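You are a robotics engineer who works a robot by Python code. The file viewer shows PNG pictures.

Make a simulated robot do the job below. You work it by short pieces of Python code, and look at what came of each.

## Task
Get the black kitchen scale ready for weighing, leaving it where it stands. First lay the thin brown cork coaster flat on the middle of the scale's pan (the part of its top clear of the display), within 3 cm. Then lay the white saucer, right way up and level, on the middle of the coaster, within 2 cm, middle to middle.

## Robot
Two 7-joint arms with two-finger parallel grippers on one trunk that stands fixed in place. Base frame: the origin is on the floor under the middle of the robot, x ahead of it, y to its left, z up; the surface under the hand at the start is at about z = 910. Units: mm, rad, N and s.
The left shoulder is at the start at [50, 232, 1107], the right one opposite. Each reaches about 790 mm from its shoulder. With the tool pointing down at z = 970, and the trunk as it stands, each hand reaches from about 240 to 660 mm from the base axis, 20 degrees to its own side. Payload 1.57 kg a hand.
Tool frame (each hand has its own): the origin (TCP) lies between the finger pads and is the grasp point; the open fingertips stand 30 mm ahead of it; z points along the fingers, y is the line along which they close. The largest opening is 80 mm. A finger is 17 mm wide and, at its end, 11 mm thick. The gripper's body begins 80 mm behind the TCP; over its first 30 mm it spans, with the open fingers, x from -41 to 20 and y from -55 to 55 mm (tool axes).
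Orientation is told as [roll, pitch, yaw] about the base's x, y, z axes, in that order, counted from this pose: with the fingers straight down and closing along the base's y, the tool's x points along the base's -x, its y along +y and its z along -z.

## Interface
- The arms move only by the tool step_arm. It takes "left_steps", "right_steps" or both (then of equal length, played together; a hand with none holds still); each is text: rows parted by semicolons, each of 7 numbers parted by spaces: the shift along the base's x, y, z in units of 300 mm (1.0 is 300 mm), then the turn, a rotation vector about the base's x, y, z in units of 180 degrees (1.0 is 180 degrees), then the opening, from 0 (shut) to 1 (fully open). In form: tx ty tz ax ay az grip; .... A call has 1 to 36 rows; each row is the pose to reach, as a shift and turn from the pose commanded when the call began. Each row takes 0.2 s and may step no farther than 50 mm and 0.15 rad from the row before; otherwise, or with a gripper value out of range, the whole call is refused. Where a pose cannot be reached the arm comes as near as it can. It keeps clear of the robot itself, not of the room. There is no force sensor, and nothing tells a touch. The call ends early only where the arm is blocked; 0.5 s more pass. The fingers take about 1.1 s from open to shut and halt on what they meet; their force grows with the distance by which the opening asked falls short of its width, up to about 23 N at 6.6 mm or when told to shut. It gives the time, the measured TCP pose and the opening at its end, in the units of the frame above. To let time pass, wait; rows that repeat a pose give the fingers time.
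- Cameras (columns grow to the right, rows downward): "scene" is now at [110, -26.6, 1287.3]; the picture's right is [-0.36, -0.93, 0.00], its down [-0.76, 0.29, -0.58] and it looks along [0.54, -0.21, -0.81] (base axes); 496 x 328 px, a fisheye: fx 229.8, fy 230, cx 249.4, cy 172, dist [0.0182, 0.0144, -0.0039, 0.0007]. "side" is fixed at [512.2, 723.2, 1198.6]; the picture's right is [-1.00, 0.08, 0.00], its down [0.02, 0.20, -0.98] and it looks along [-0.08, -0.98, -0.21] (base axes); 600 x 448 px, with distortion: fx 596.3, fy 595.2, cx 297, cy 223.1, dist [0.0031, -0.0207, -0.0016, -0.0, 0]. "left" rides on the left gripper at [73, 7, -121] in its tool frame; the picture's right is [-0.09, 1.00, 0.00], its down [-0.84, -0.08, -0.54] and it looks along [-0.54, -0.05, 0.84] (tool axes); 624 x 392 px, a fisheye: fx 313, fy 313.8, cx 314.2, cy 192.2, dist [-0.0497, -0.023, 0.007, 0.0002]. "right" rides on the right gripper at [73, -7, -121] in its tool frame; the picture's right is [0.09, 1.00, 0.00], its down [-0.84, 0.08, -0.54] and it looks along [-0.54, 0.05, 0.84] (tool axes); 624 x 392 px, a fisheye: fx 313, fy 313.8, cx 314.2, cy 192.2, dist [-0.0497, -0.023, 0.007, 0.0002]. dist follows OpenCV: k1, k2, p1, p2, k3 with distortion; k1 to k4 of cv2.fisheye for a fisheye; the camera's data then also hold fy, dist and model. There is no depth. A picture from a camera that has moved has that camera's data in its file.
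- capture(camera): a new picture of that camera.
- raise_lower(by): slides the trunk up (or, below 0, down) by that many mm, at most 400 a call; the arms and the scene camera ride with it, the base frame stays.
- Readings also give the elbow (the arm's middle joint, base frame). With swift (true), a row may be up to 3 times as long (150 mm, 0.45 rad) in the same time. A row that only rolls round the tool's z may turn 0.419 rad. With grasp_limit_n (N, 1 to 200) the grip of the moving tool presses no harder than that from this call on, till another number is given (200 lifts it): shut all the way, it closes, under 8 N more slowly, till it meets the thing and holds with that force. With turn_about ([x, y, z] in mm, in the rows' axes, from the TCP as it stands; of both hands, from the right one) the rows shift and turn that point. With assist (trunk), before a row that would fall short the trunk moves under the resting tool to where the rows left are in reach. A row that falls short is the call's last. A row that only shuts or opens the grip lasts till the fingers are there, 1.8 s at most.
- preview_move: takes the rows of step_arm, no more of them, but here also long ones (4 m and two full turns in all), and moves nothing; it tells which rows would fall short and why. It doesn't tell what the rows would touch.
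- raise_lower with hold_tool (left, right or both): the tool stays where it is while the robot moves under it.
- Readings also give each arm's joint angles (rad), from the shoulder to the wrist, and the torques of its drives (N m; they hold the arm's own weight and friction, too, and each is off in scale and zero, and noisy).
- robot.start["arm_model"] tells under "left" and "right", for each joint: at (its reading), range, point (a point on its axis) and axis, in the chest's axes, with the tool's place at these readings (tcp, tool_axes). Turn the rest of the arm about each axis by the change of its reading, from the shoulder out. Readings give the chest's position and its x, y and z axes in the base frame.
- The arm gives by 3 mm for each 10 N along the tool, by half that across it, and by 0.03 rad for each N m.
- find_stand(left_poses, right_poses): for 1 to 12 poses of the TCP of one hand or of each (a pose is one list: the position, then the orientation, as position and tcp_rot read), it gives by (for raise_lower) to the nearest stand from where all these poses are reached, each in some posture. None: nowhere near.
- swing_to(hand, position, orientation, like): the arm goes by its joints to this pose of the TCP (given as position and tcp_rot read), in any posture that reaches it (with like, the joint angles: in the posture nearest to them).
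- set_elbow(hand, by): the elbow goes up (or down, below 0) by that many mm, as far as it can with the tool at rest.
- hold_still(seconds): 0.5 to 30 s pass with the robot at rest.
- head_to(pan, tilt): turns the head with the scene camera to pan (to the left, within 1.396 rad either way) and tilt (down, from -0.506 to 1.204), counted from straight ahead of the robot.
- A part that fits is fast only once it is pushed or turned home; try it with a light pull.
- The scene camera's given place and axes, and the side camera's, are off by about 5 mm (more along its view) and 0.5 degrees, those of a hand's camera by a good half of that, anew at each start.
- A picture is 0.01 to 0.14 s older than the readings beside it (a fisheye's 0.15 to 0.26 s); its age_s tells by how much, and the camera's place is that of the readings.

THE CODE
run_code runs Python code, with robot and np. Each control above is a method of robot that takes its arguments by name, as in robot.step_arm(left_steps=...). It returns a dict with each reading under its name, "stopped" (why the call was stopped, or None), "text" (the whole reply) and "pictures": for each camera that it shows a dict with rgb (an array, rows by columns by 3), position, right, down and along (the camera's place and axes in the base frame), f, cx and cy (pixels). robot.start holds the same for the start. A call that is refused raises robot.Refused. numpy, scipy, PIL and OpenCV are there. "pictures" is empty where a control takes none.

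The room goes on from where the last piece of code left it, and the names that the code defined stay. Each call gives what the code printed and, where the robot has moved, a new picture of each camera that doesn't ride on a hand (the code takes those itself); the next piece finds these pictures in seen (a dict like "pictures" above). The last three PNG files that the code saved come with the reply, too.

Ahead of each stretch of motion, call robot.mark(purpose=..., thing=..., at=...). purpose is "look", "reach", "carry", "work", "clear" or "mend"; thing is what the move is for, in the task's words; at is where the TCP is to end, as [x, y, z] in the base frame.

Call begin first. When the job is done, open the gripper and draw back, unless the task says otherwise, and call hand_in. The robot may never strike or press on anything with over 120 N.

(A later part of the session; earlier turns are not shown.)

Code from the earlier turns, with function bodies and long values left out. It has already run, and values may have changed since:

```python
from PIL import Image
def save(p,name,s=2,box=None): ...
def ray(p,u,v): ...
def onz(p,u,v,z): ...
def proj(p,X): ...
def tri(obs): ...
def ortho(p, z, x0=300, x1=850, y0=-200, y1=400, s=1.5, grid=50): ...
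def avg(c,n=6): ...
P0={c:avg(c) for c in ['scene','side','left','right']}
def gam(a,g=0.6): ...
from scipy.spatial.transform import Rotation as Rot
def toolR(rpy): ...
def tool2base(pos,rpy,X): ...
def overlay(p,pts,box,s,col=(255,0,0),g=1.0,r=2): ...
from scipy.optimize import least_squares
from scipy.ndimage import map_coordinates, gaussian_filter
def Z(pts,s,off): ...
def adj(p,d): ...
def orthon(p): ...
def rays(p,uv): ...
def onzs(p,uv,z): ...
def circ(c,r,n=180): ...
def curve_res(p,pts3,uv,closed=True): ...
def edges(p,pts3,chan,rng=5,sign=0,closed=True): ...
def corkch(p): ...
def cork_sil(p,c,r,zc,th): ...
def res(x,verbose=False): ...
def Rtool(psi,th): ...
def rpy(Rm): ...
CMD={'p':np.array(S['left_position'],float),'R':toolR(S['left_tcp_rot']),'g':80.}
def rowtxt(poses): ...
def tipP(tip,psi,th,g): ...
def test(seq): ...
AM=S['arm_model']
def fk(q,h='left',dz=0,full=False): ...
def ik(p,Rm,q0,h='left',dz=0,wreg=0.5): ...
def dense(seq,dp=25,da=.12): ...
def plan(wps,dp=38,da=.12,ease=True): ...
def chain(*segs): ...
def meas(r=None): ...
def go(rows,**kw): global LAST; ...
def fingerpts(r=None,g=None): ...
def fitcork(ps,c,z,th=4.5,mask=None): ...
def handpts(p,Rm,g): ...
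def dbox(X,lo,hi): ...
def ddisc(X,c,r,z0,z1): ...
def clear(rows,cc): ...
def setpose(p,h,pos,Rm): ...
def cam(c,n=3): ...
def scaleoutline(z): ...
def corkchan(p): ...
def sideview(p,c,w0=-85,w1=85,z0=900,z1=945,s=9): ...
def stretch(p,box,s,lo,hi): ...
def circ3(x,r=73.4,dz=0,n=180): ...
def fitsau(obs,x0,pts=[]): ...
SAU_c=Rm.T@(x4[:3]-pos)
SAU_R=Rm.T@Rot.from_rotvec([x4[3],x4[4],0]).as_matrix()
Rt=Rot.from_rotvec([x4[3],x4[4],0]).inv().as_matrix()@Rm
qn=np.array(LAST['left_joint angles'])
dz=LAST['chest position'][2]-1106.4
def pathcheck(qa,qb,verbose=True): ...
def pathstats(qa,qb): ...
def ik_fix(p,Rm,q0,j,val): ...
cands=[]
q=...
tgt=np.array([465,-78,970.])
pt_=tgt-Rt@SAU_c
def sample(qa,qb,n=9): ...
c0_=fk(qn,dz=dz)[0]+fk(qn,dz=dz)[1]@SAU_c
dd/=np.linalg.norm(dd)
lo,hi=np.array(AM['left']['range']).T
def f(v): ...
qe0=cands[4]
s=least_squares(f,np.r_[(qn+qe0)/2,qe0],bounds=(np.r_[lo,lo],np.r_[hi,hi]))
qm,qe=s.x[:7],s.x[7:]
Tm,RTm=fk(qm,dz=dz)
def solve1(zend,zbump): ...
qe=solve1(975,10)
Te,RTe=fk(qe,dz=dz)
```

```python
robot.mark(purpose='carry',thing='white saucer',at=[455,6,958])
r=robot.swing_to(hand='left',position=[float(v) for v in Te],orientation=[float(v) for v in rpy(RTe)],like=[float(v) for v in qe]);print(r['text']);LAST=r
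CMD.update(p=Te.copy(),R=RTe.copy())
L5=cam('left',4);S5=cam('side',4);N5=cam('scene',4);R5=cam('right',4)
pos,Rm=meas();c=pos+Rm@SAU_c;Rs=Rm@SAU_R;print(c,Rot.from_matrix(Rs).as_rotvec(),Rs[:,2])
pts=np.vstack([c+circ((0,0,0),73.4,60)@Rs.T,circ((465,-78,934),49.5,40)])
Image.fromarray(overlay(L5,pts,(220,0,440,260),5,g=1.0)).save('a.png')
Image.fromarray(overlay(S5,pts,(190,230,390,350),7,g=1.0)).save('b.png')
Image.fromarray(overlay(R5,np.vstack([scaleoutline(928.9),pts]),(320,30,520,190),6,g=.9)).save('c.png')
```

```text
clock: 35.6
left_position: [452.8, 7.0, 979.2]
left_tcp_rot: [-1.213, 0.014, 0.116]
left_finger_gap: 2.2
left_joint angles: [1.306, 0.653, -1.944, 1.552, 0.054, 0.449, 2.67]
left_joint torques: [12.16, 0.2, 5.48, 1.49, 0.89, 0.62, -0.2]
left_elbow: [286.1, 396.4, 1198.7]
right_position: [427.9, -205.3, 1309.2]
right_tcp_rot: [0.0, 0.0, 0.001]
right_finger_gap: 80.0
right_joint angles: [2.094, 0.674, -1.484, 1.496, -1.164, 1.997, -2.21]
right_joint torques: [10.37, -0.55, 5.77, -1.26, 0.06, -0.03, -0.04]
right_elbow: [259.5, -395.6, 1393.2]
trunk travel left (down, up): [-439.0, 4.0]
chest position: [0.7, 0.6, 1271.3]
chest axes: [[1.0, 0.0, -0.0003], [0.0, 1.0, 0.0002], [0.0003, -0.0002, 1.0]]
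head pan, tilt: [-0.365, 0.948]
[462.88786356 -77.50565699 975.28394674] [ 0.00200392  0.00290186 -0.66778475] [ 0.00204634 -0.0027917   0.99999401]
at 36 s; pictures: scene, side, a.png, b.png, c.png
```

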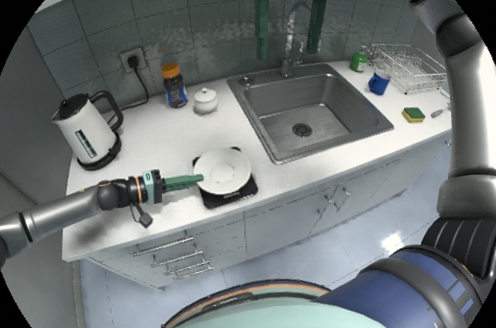

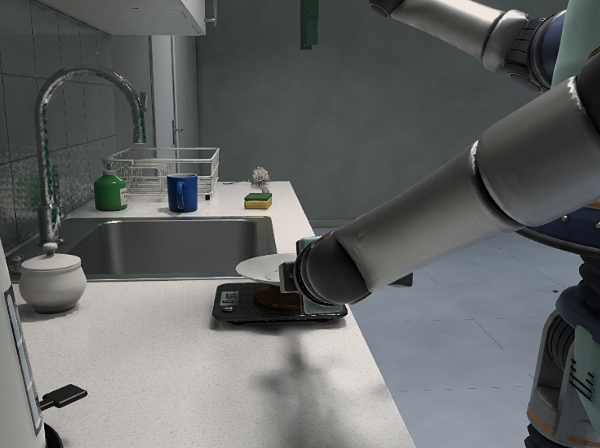

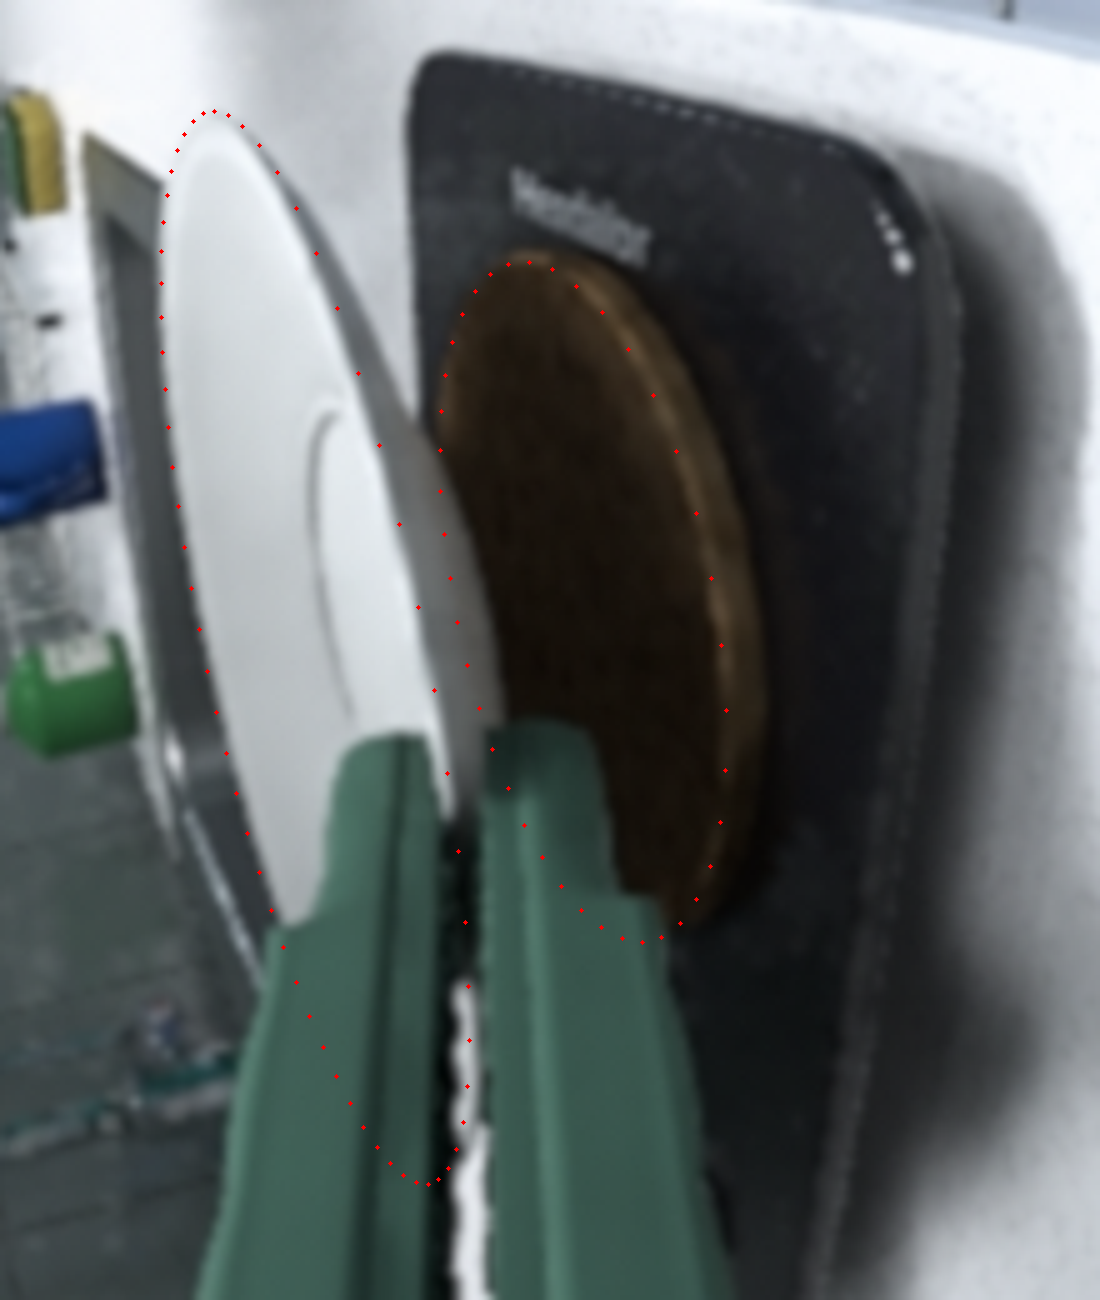

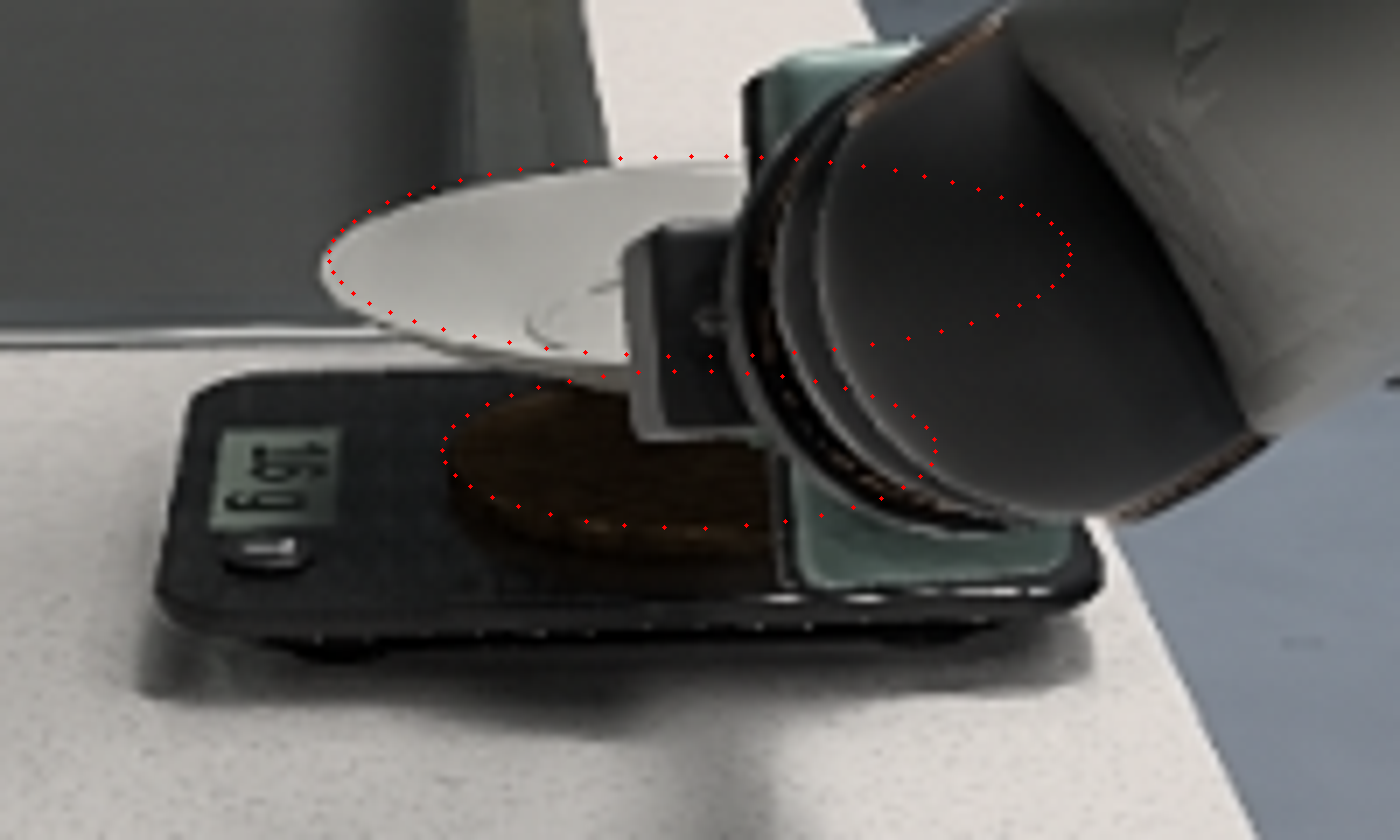

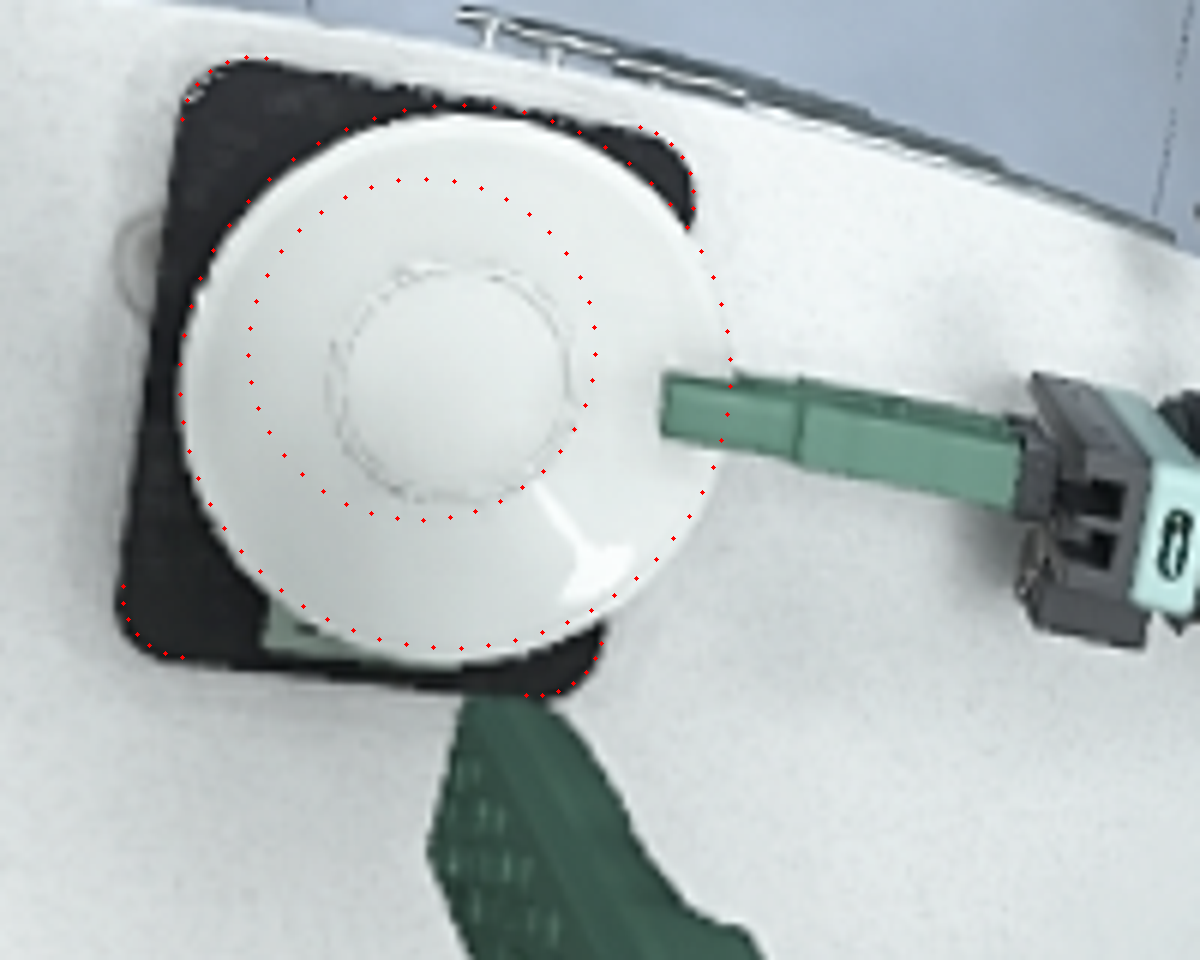

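```python
r=robot.raise_lower(by=-21.5);LAST=r;print(r['left_position'],r['left_tcp_rot'],r['left_finger_gap'],r['stopped'],r['clock'])
CMD['p']=CMD['p']+np.array([0,0,-21.5])
L5=cam('left',4);S5=cam('side',4)
pos,Rm=meas();c=pos+Rm@SAU_c;Rs=Rm@SAU_R;print(c,Rs[:,2])
pts=np.vstack([c+circ((0,0,0),73.4,60)@Rs.T,circ((465,-78,934),49.5,40)])
Image.fromarray(overlay(L5,pts,(220,0,440,260),5,g=.7)).save('a.png')
Image.fromarray(overlay(S5,pts,(190,240,390,360),7,g=.8)).save('b.png')
```

```text
[455.8, 6.4, 957.9] [-1.217, 0.012, 0.118] 2.2 None 36.5
[466.07045083 -78.09877363 954.32486045] [-4.04984848e-04  9.48830896e-04  9.99999468e-01]
at 36 s; pictures: scene, side, a.png, b.png
```

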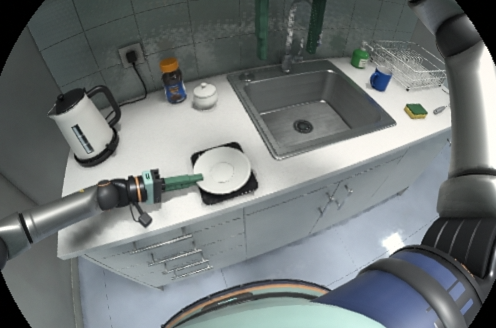

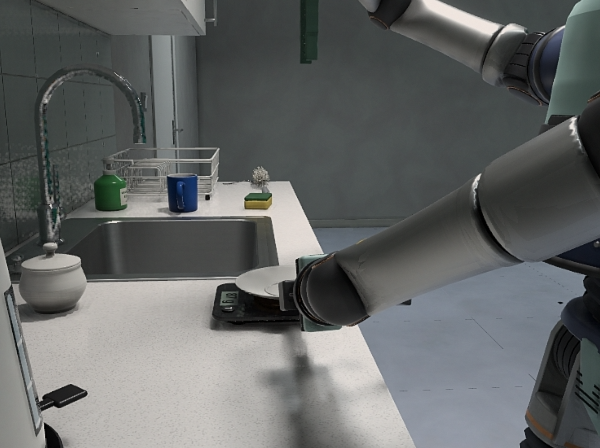

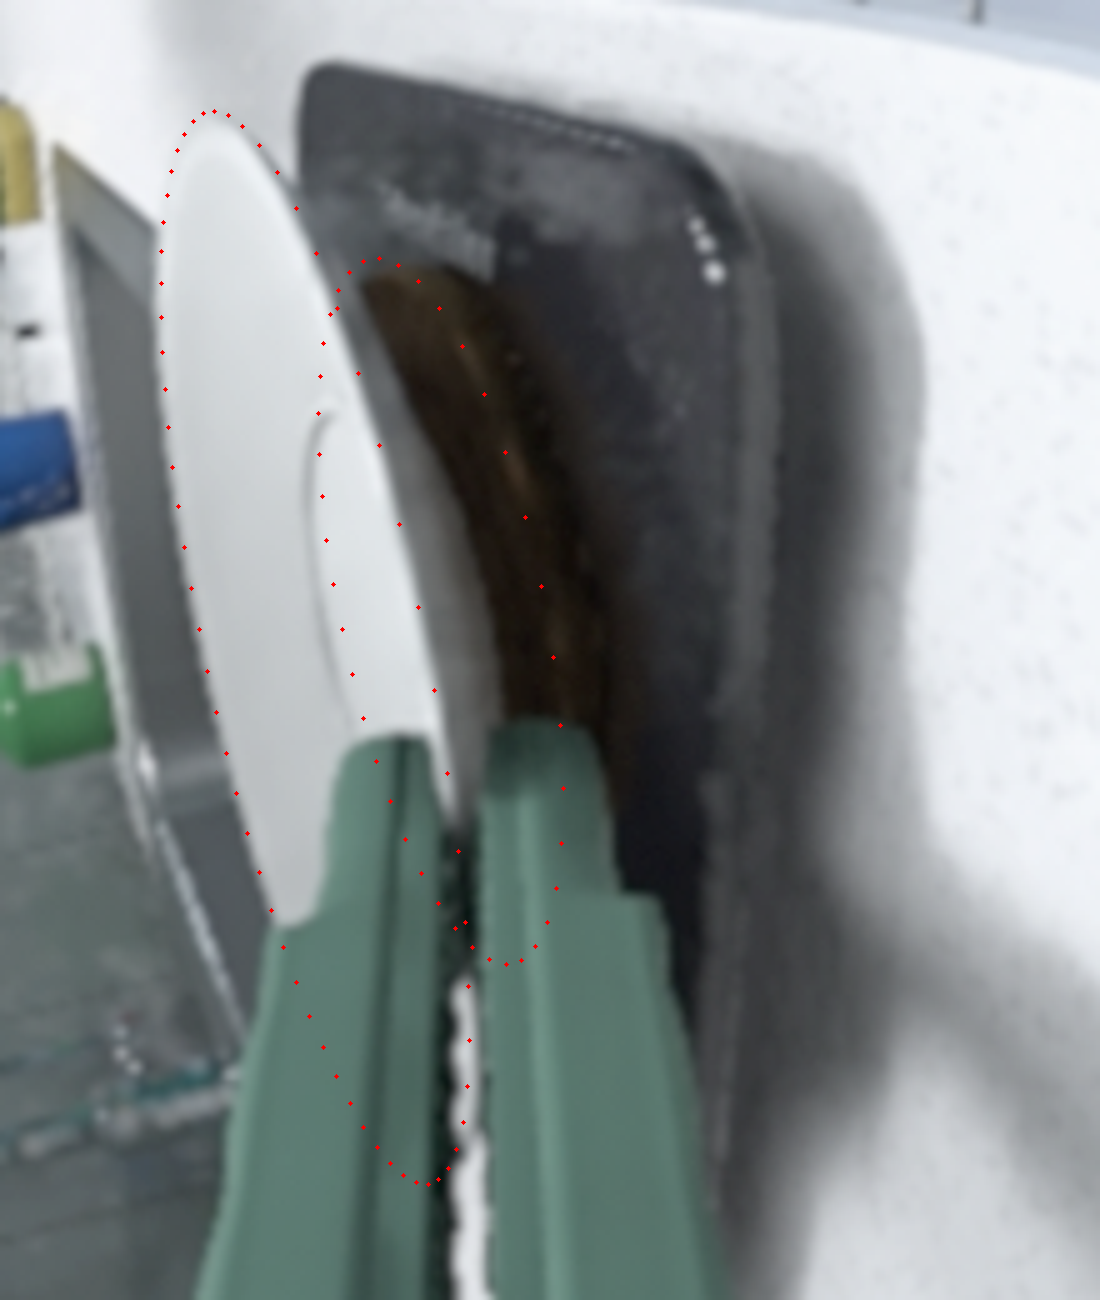

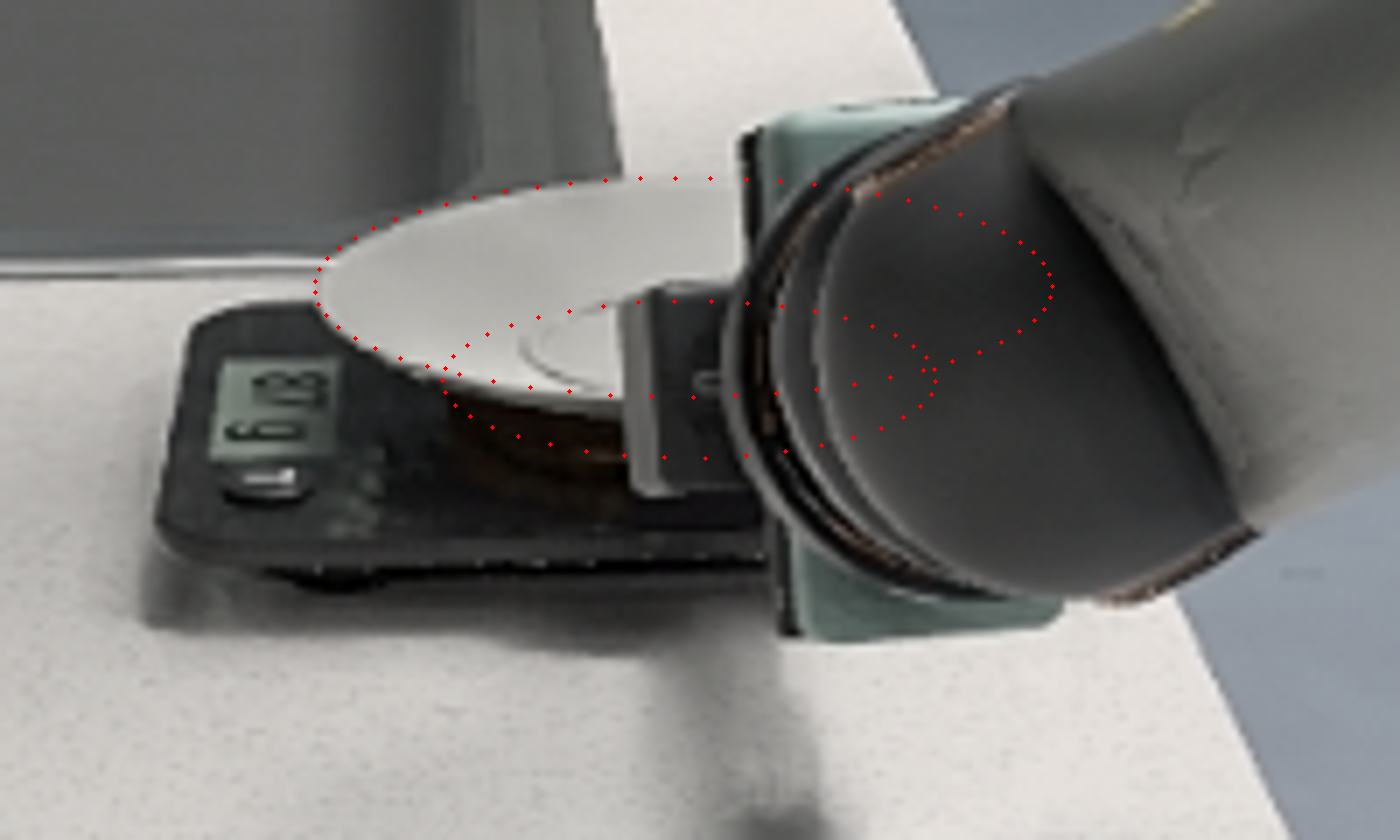

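```python
p0,Rc=CMD['p'].copy(),CMD['R'].copy();zt=Rc[:,2]
pend=p0-115*zt+np.array([-15,0,50.])
robot.mark(purpose='clear',thing='white saucer',at=[float(v) for v in pend.round(0)])
first=[(p0,Rc,11.)]
CMD['g']=11.
rows=first+[(p0-d*zt,Rc,11.) for d in(5,14,26,40)]+[(p0-60*zt+np.array([-1,0,5.]),Rc,20),(p0-82*zt+np.array([-6,0,19.]),Rc,38),(p0-100*zt+np.array([-11,0,35.]),Rc,55),(p0-111*zt+np.array([-14,0,46.]),Rc,70),(pend,Rc,80)]
clear(rows,(465,-78,929))
go(rows)
L6=cam('left',4);S6=cam('side',4);N6=cam('scene',4);R6=cam('right',4)
pts=np.vstack([circ((465,-78,953.7),73.4,60),circ((465,-78,934),49.5,40)])
Image.fromarray(overlay(L6,None,(160,0,480,260),4,g=.8)).save('a.png')
Image.fromarray(overlay(S6,None,(190,240,390,360),7,g=.8)).save('b.png')
Image.fromarray(overlay(R6,np.vstack([scaleoutline(928.9),pts[:60]]),(320,30,520,190),6,g=.9)).save('c.png')
```

```text
[458. -21. 947.] 11 counter 20.4 coaster 12.8 scale 2.2
[457. -17. 949.] 11 counter 22.1 coaster 17.6 scale 3.9
[456.  -8. 952.] 11 counter 25.3 coaster 26.3 scale 7.6
[455.   3. 956.] 11 counter 29.4 coaster 38.2 scale 17.6
[454.  16. 961.] 11 counter 34.3 coaster 52.1 scale 31.1
[450.  34. 973.] 20 counter 42.0 coaster 73.8 scale 52.5
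[443.  55. 994.] 38 counter 55.2 coaster 100.9 scale 79.5
[ 436.   72. 1017.] 55 counter 69.5 coaster 125.1 scale 103.6
[ 432.   82. 1031.] 70 counter 77.3 coaster 140.4 scale 118.6
[ 431.   86. 1037.] 80 counter 78.0 coaster 145.8 scale 123.7
rows 10 stopped None t 39.1 tcp [ 426.2  112.3 1047. ] err [-1.2 -1.3 -0.1] roterr [ 0.001 -0.004  0.002] tip [ 429.5   84.4 1036.6] gap 79.9
  q [1.627, 1.049, -2.091, 1.84, -0.068, 0.597, 2.848] tq [9.15, -1.39, 5.28, 0.61, 0.51, 0.35, -0.18] elbow [211.1, 479.7, 1246.2] chest [0.0, 0.1, 1248.9]
at 39 s; pictures: scene, side, a.png, b.png, c.png
```

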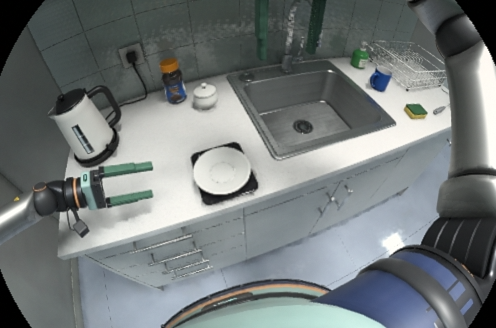

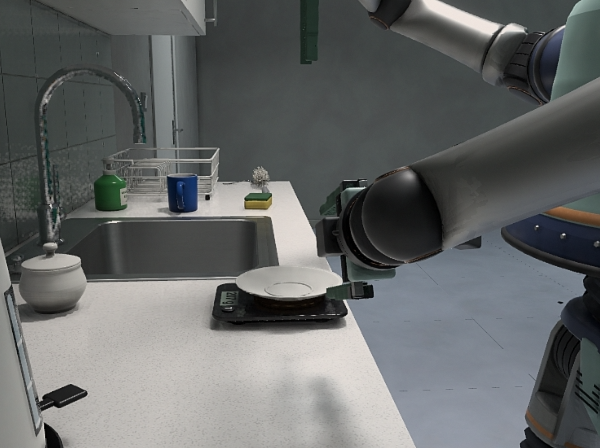

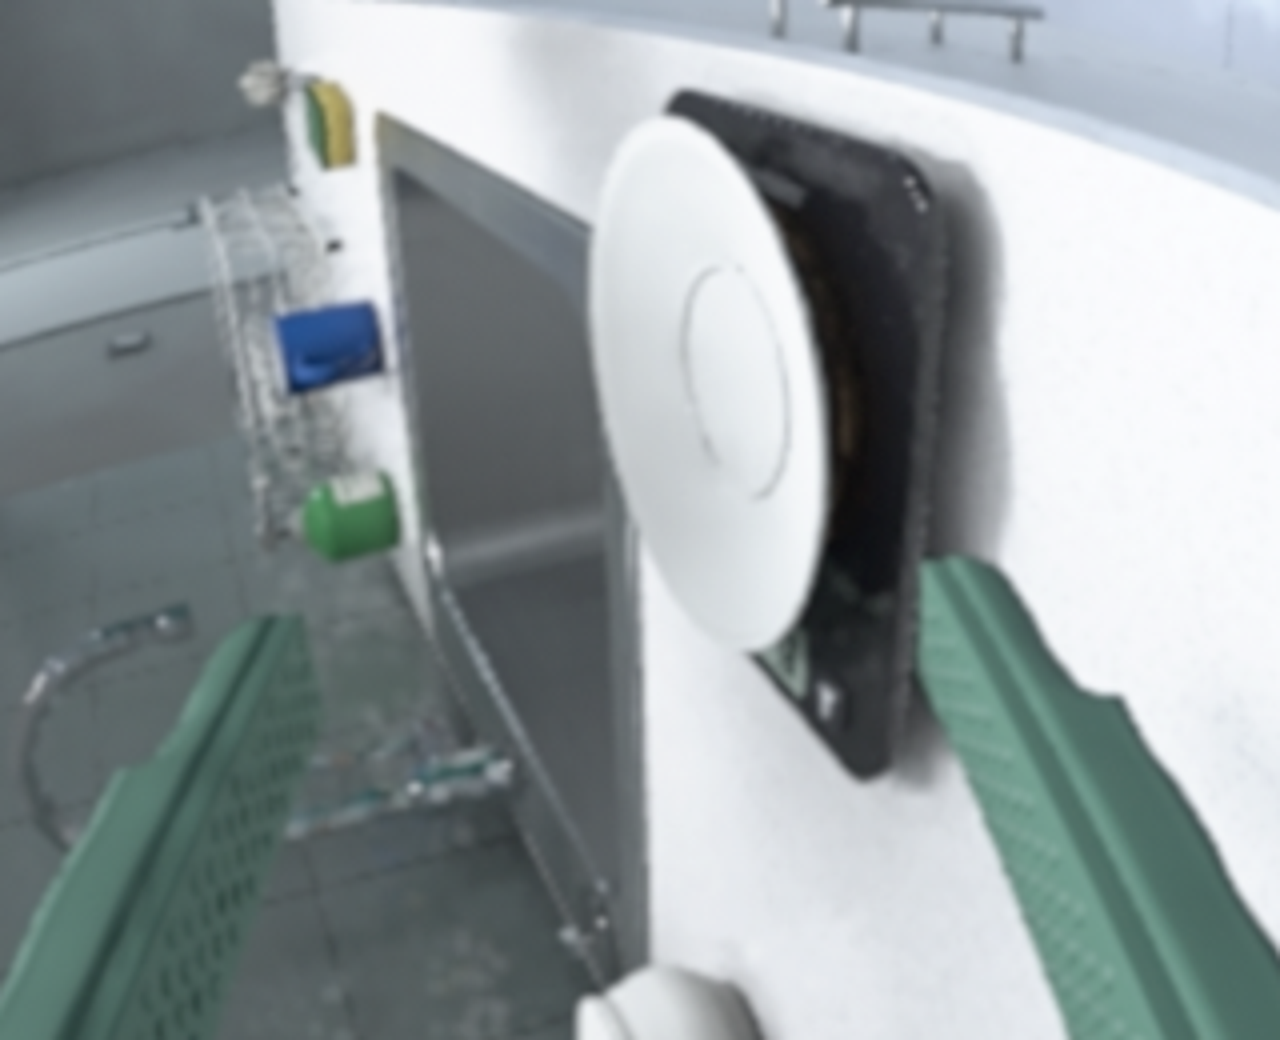

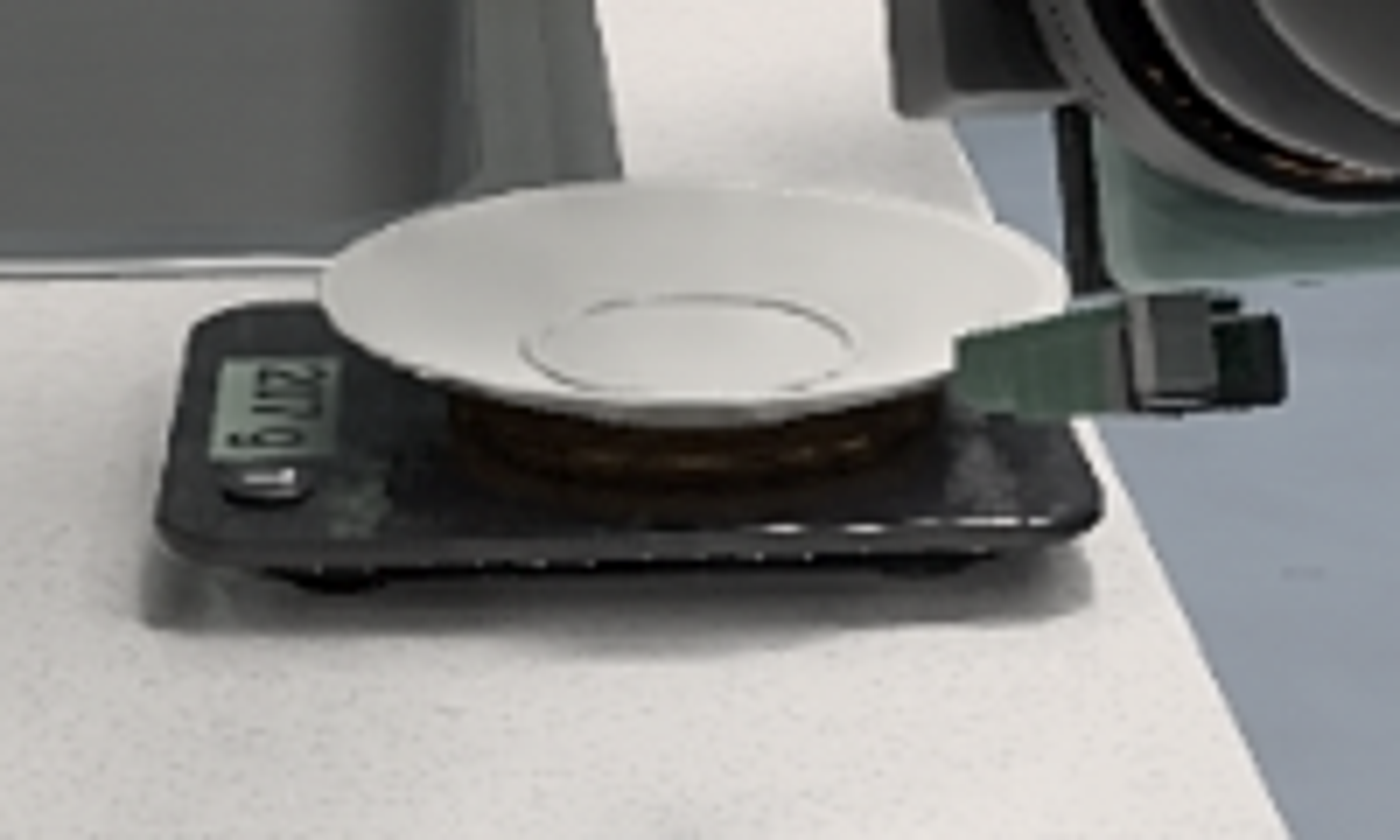

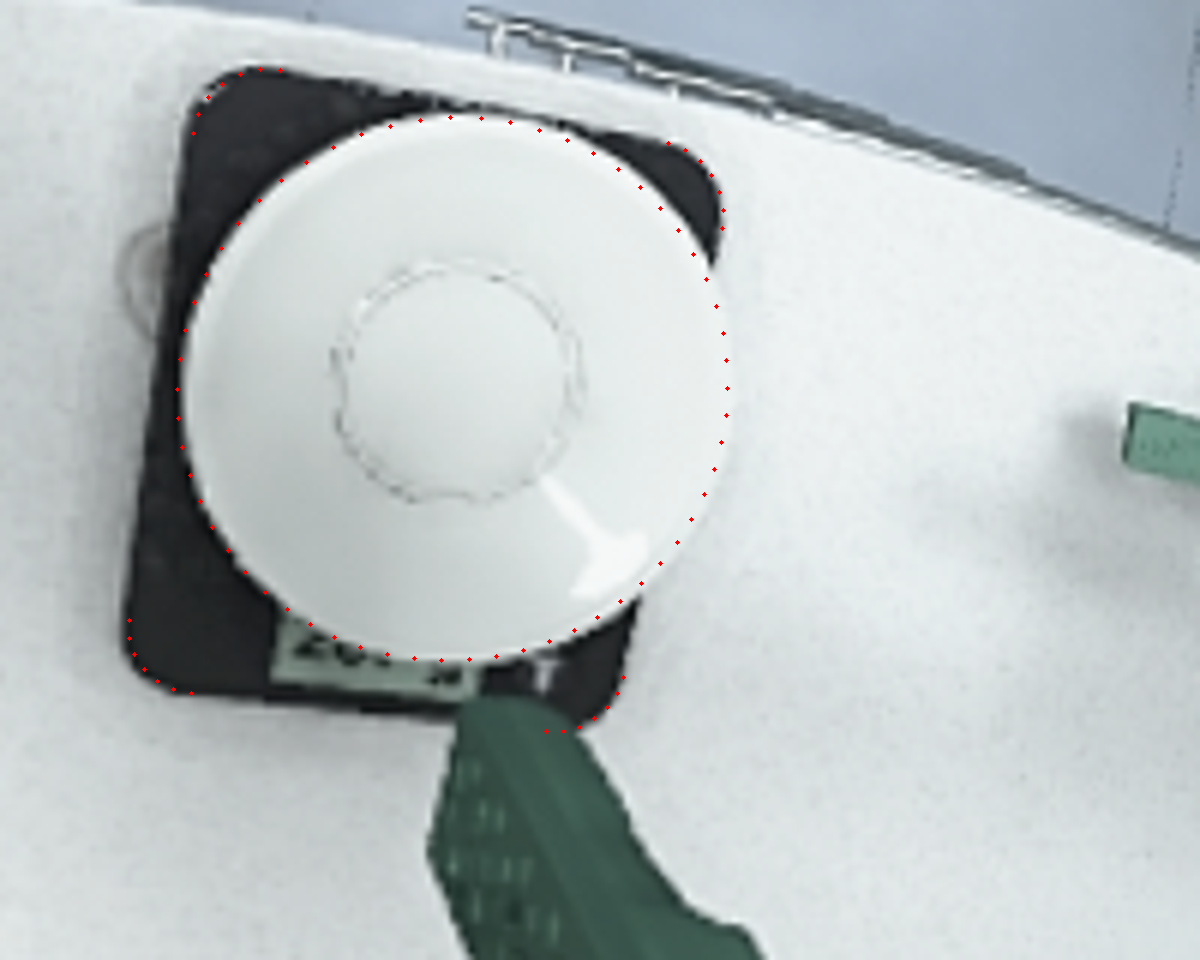

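```python
x=np.array([465,-78,953.7,0,0]);obs=[]
for p in(R6,N6,S6,L6):
    ch=gaussian_filter(np.asarray(p['rgb']).astype(float).mean(2),.5);e=edges(p,circ3(x,n=60),ch,2)
    g=np.hypot(*np.gradient(ch));e=e[map_coordinates(g,[e[:,1],e[:,0]],order=1)>18];obs.append((p,e))
x=fitsau(obs,x);print('to pan middle',np.hypot(x[0]-462,x[1]+79).round(1),'to coaster',np.hypot(x[0]-465,x[1]+78).round(1))
pts=np.vstack([circ((465,-78,934),49.5,60),scaleoutline(928.9)])
a=overlay(S6,pts,(190,255,390,335),7,g=.5)
d=np.abs(S6['rgb'].astype(int)-P0['side']['rgb']).clip(0,80)*3
Image.fromarray(a).save('a.png');save(d.astype(np.uint8),'b.png',2)
```

```text
centre [464.2 -76.8 955.9] tilt 0.4 toward 57.0 rms 0.82 rim in tool [ 2.000e-01 -6.900e+00  2.791e+02] centre in tool [-15.6  18.3 212. ] lowest 936.1
to pan middle 3.1 to coaster 1.4
at 39 s; pictures: a.png, b.png
```

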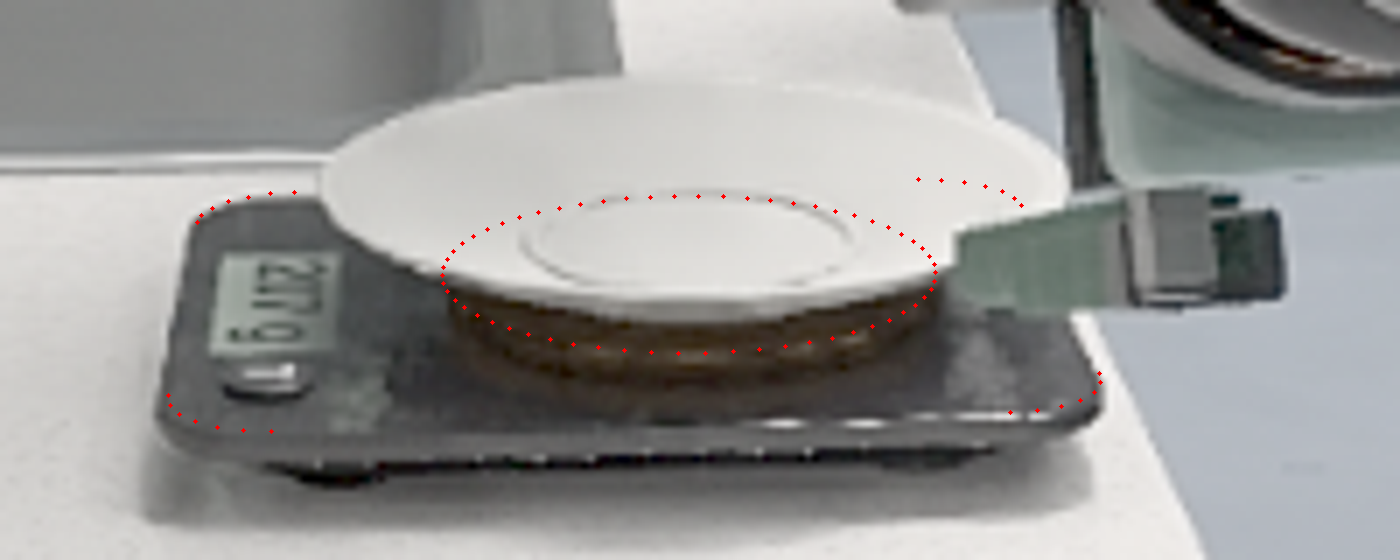

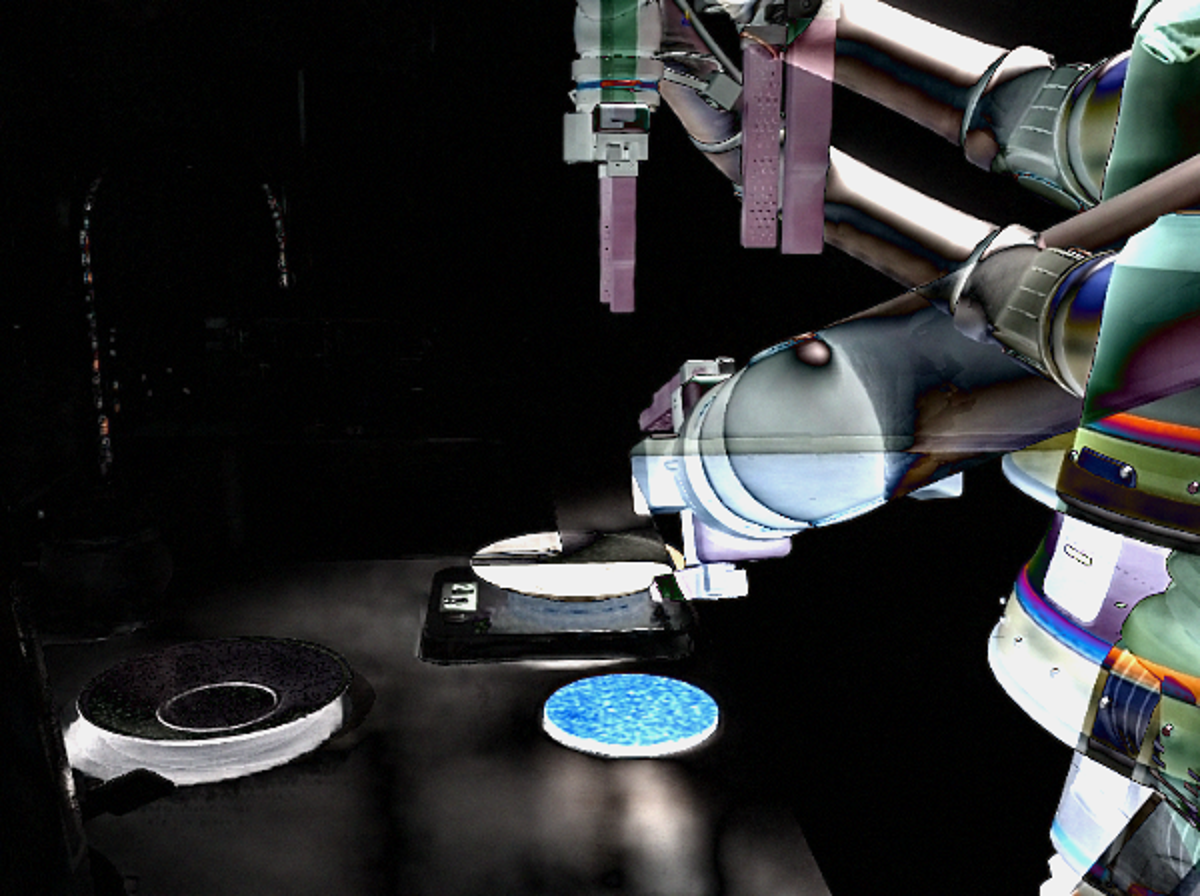

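Request:
hand_in()

```text
Handed in.
```

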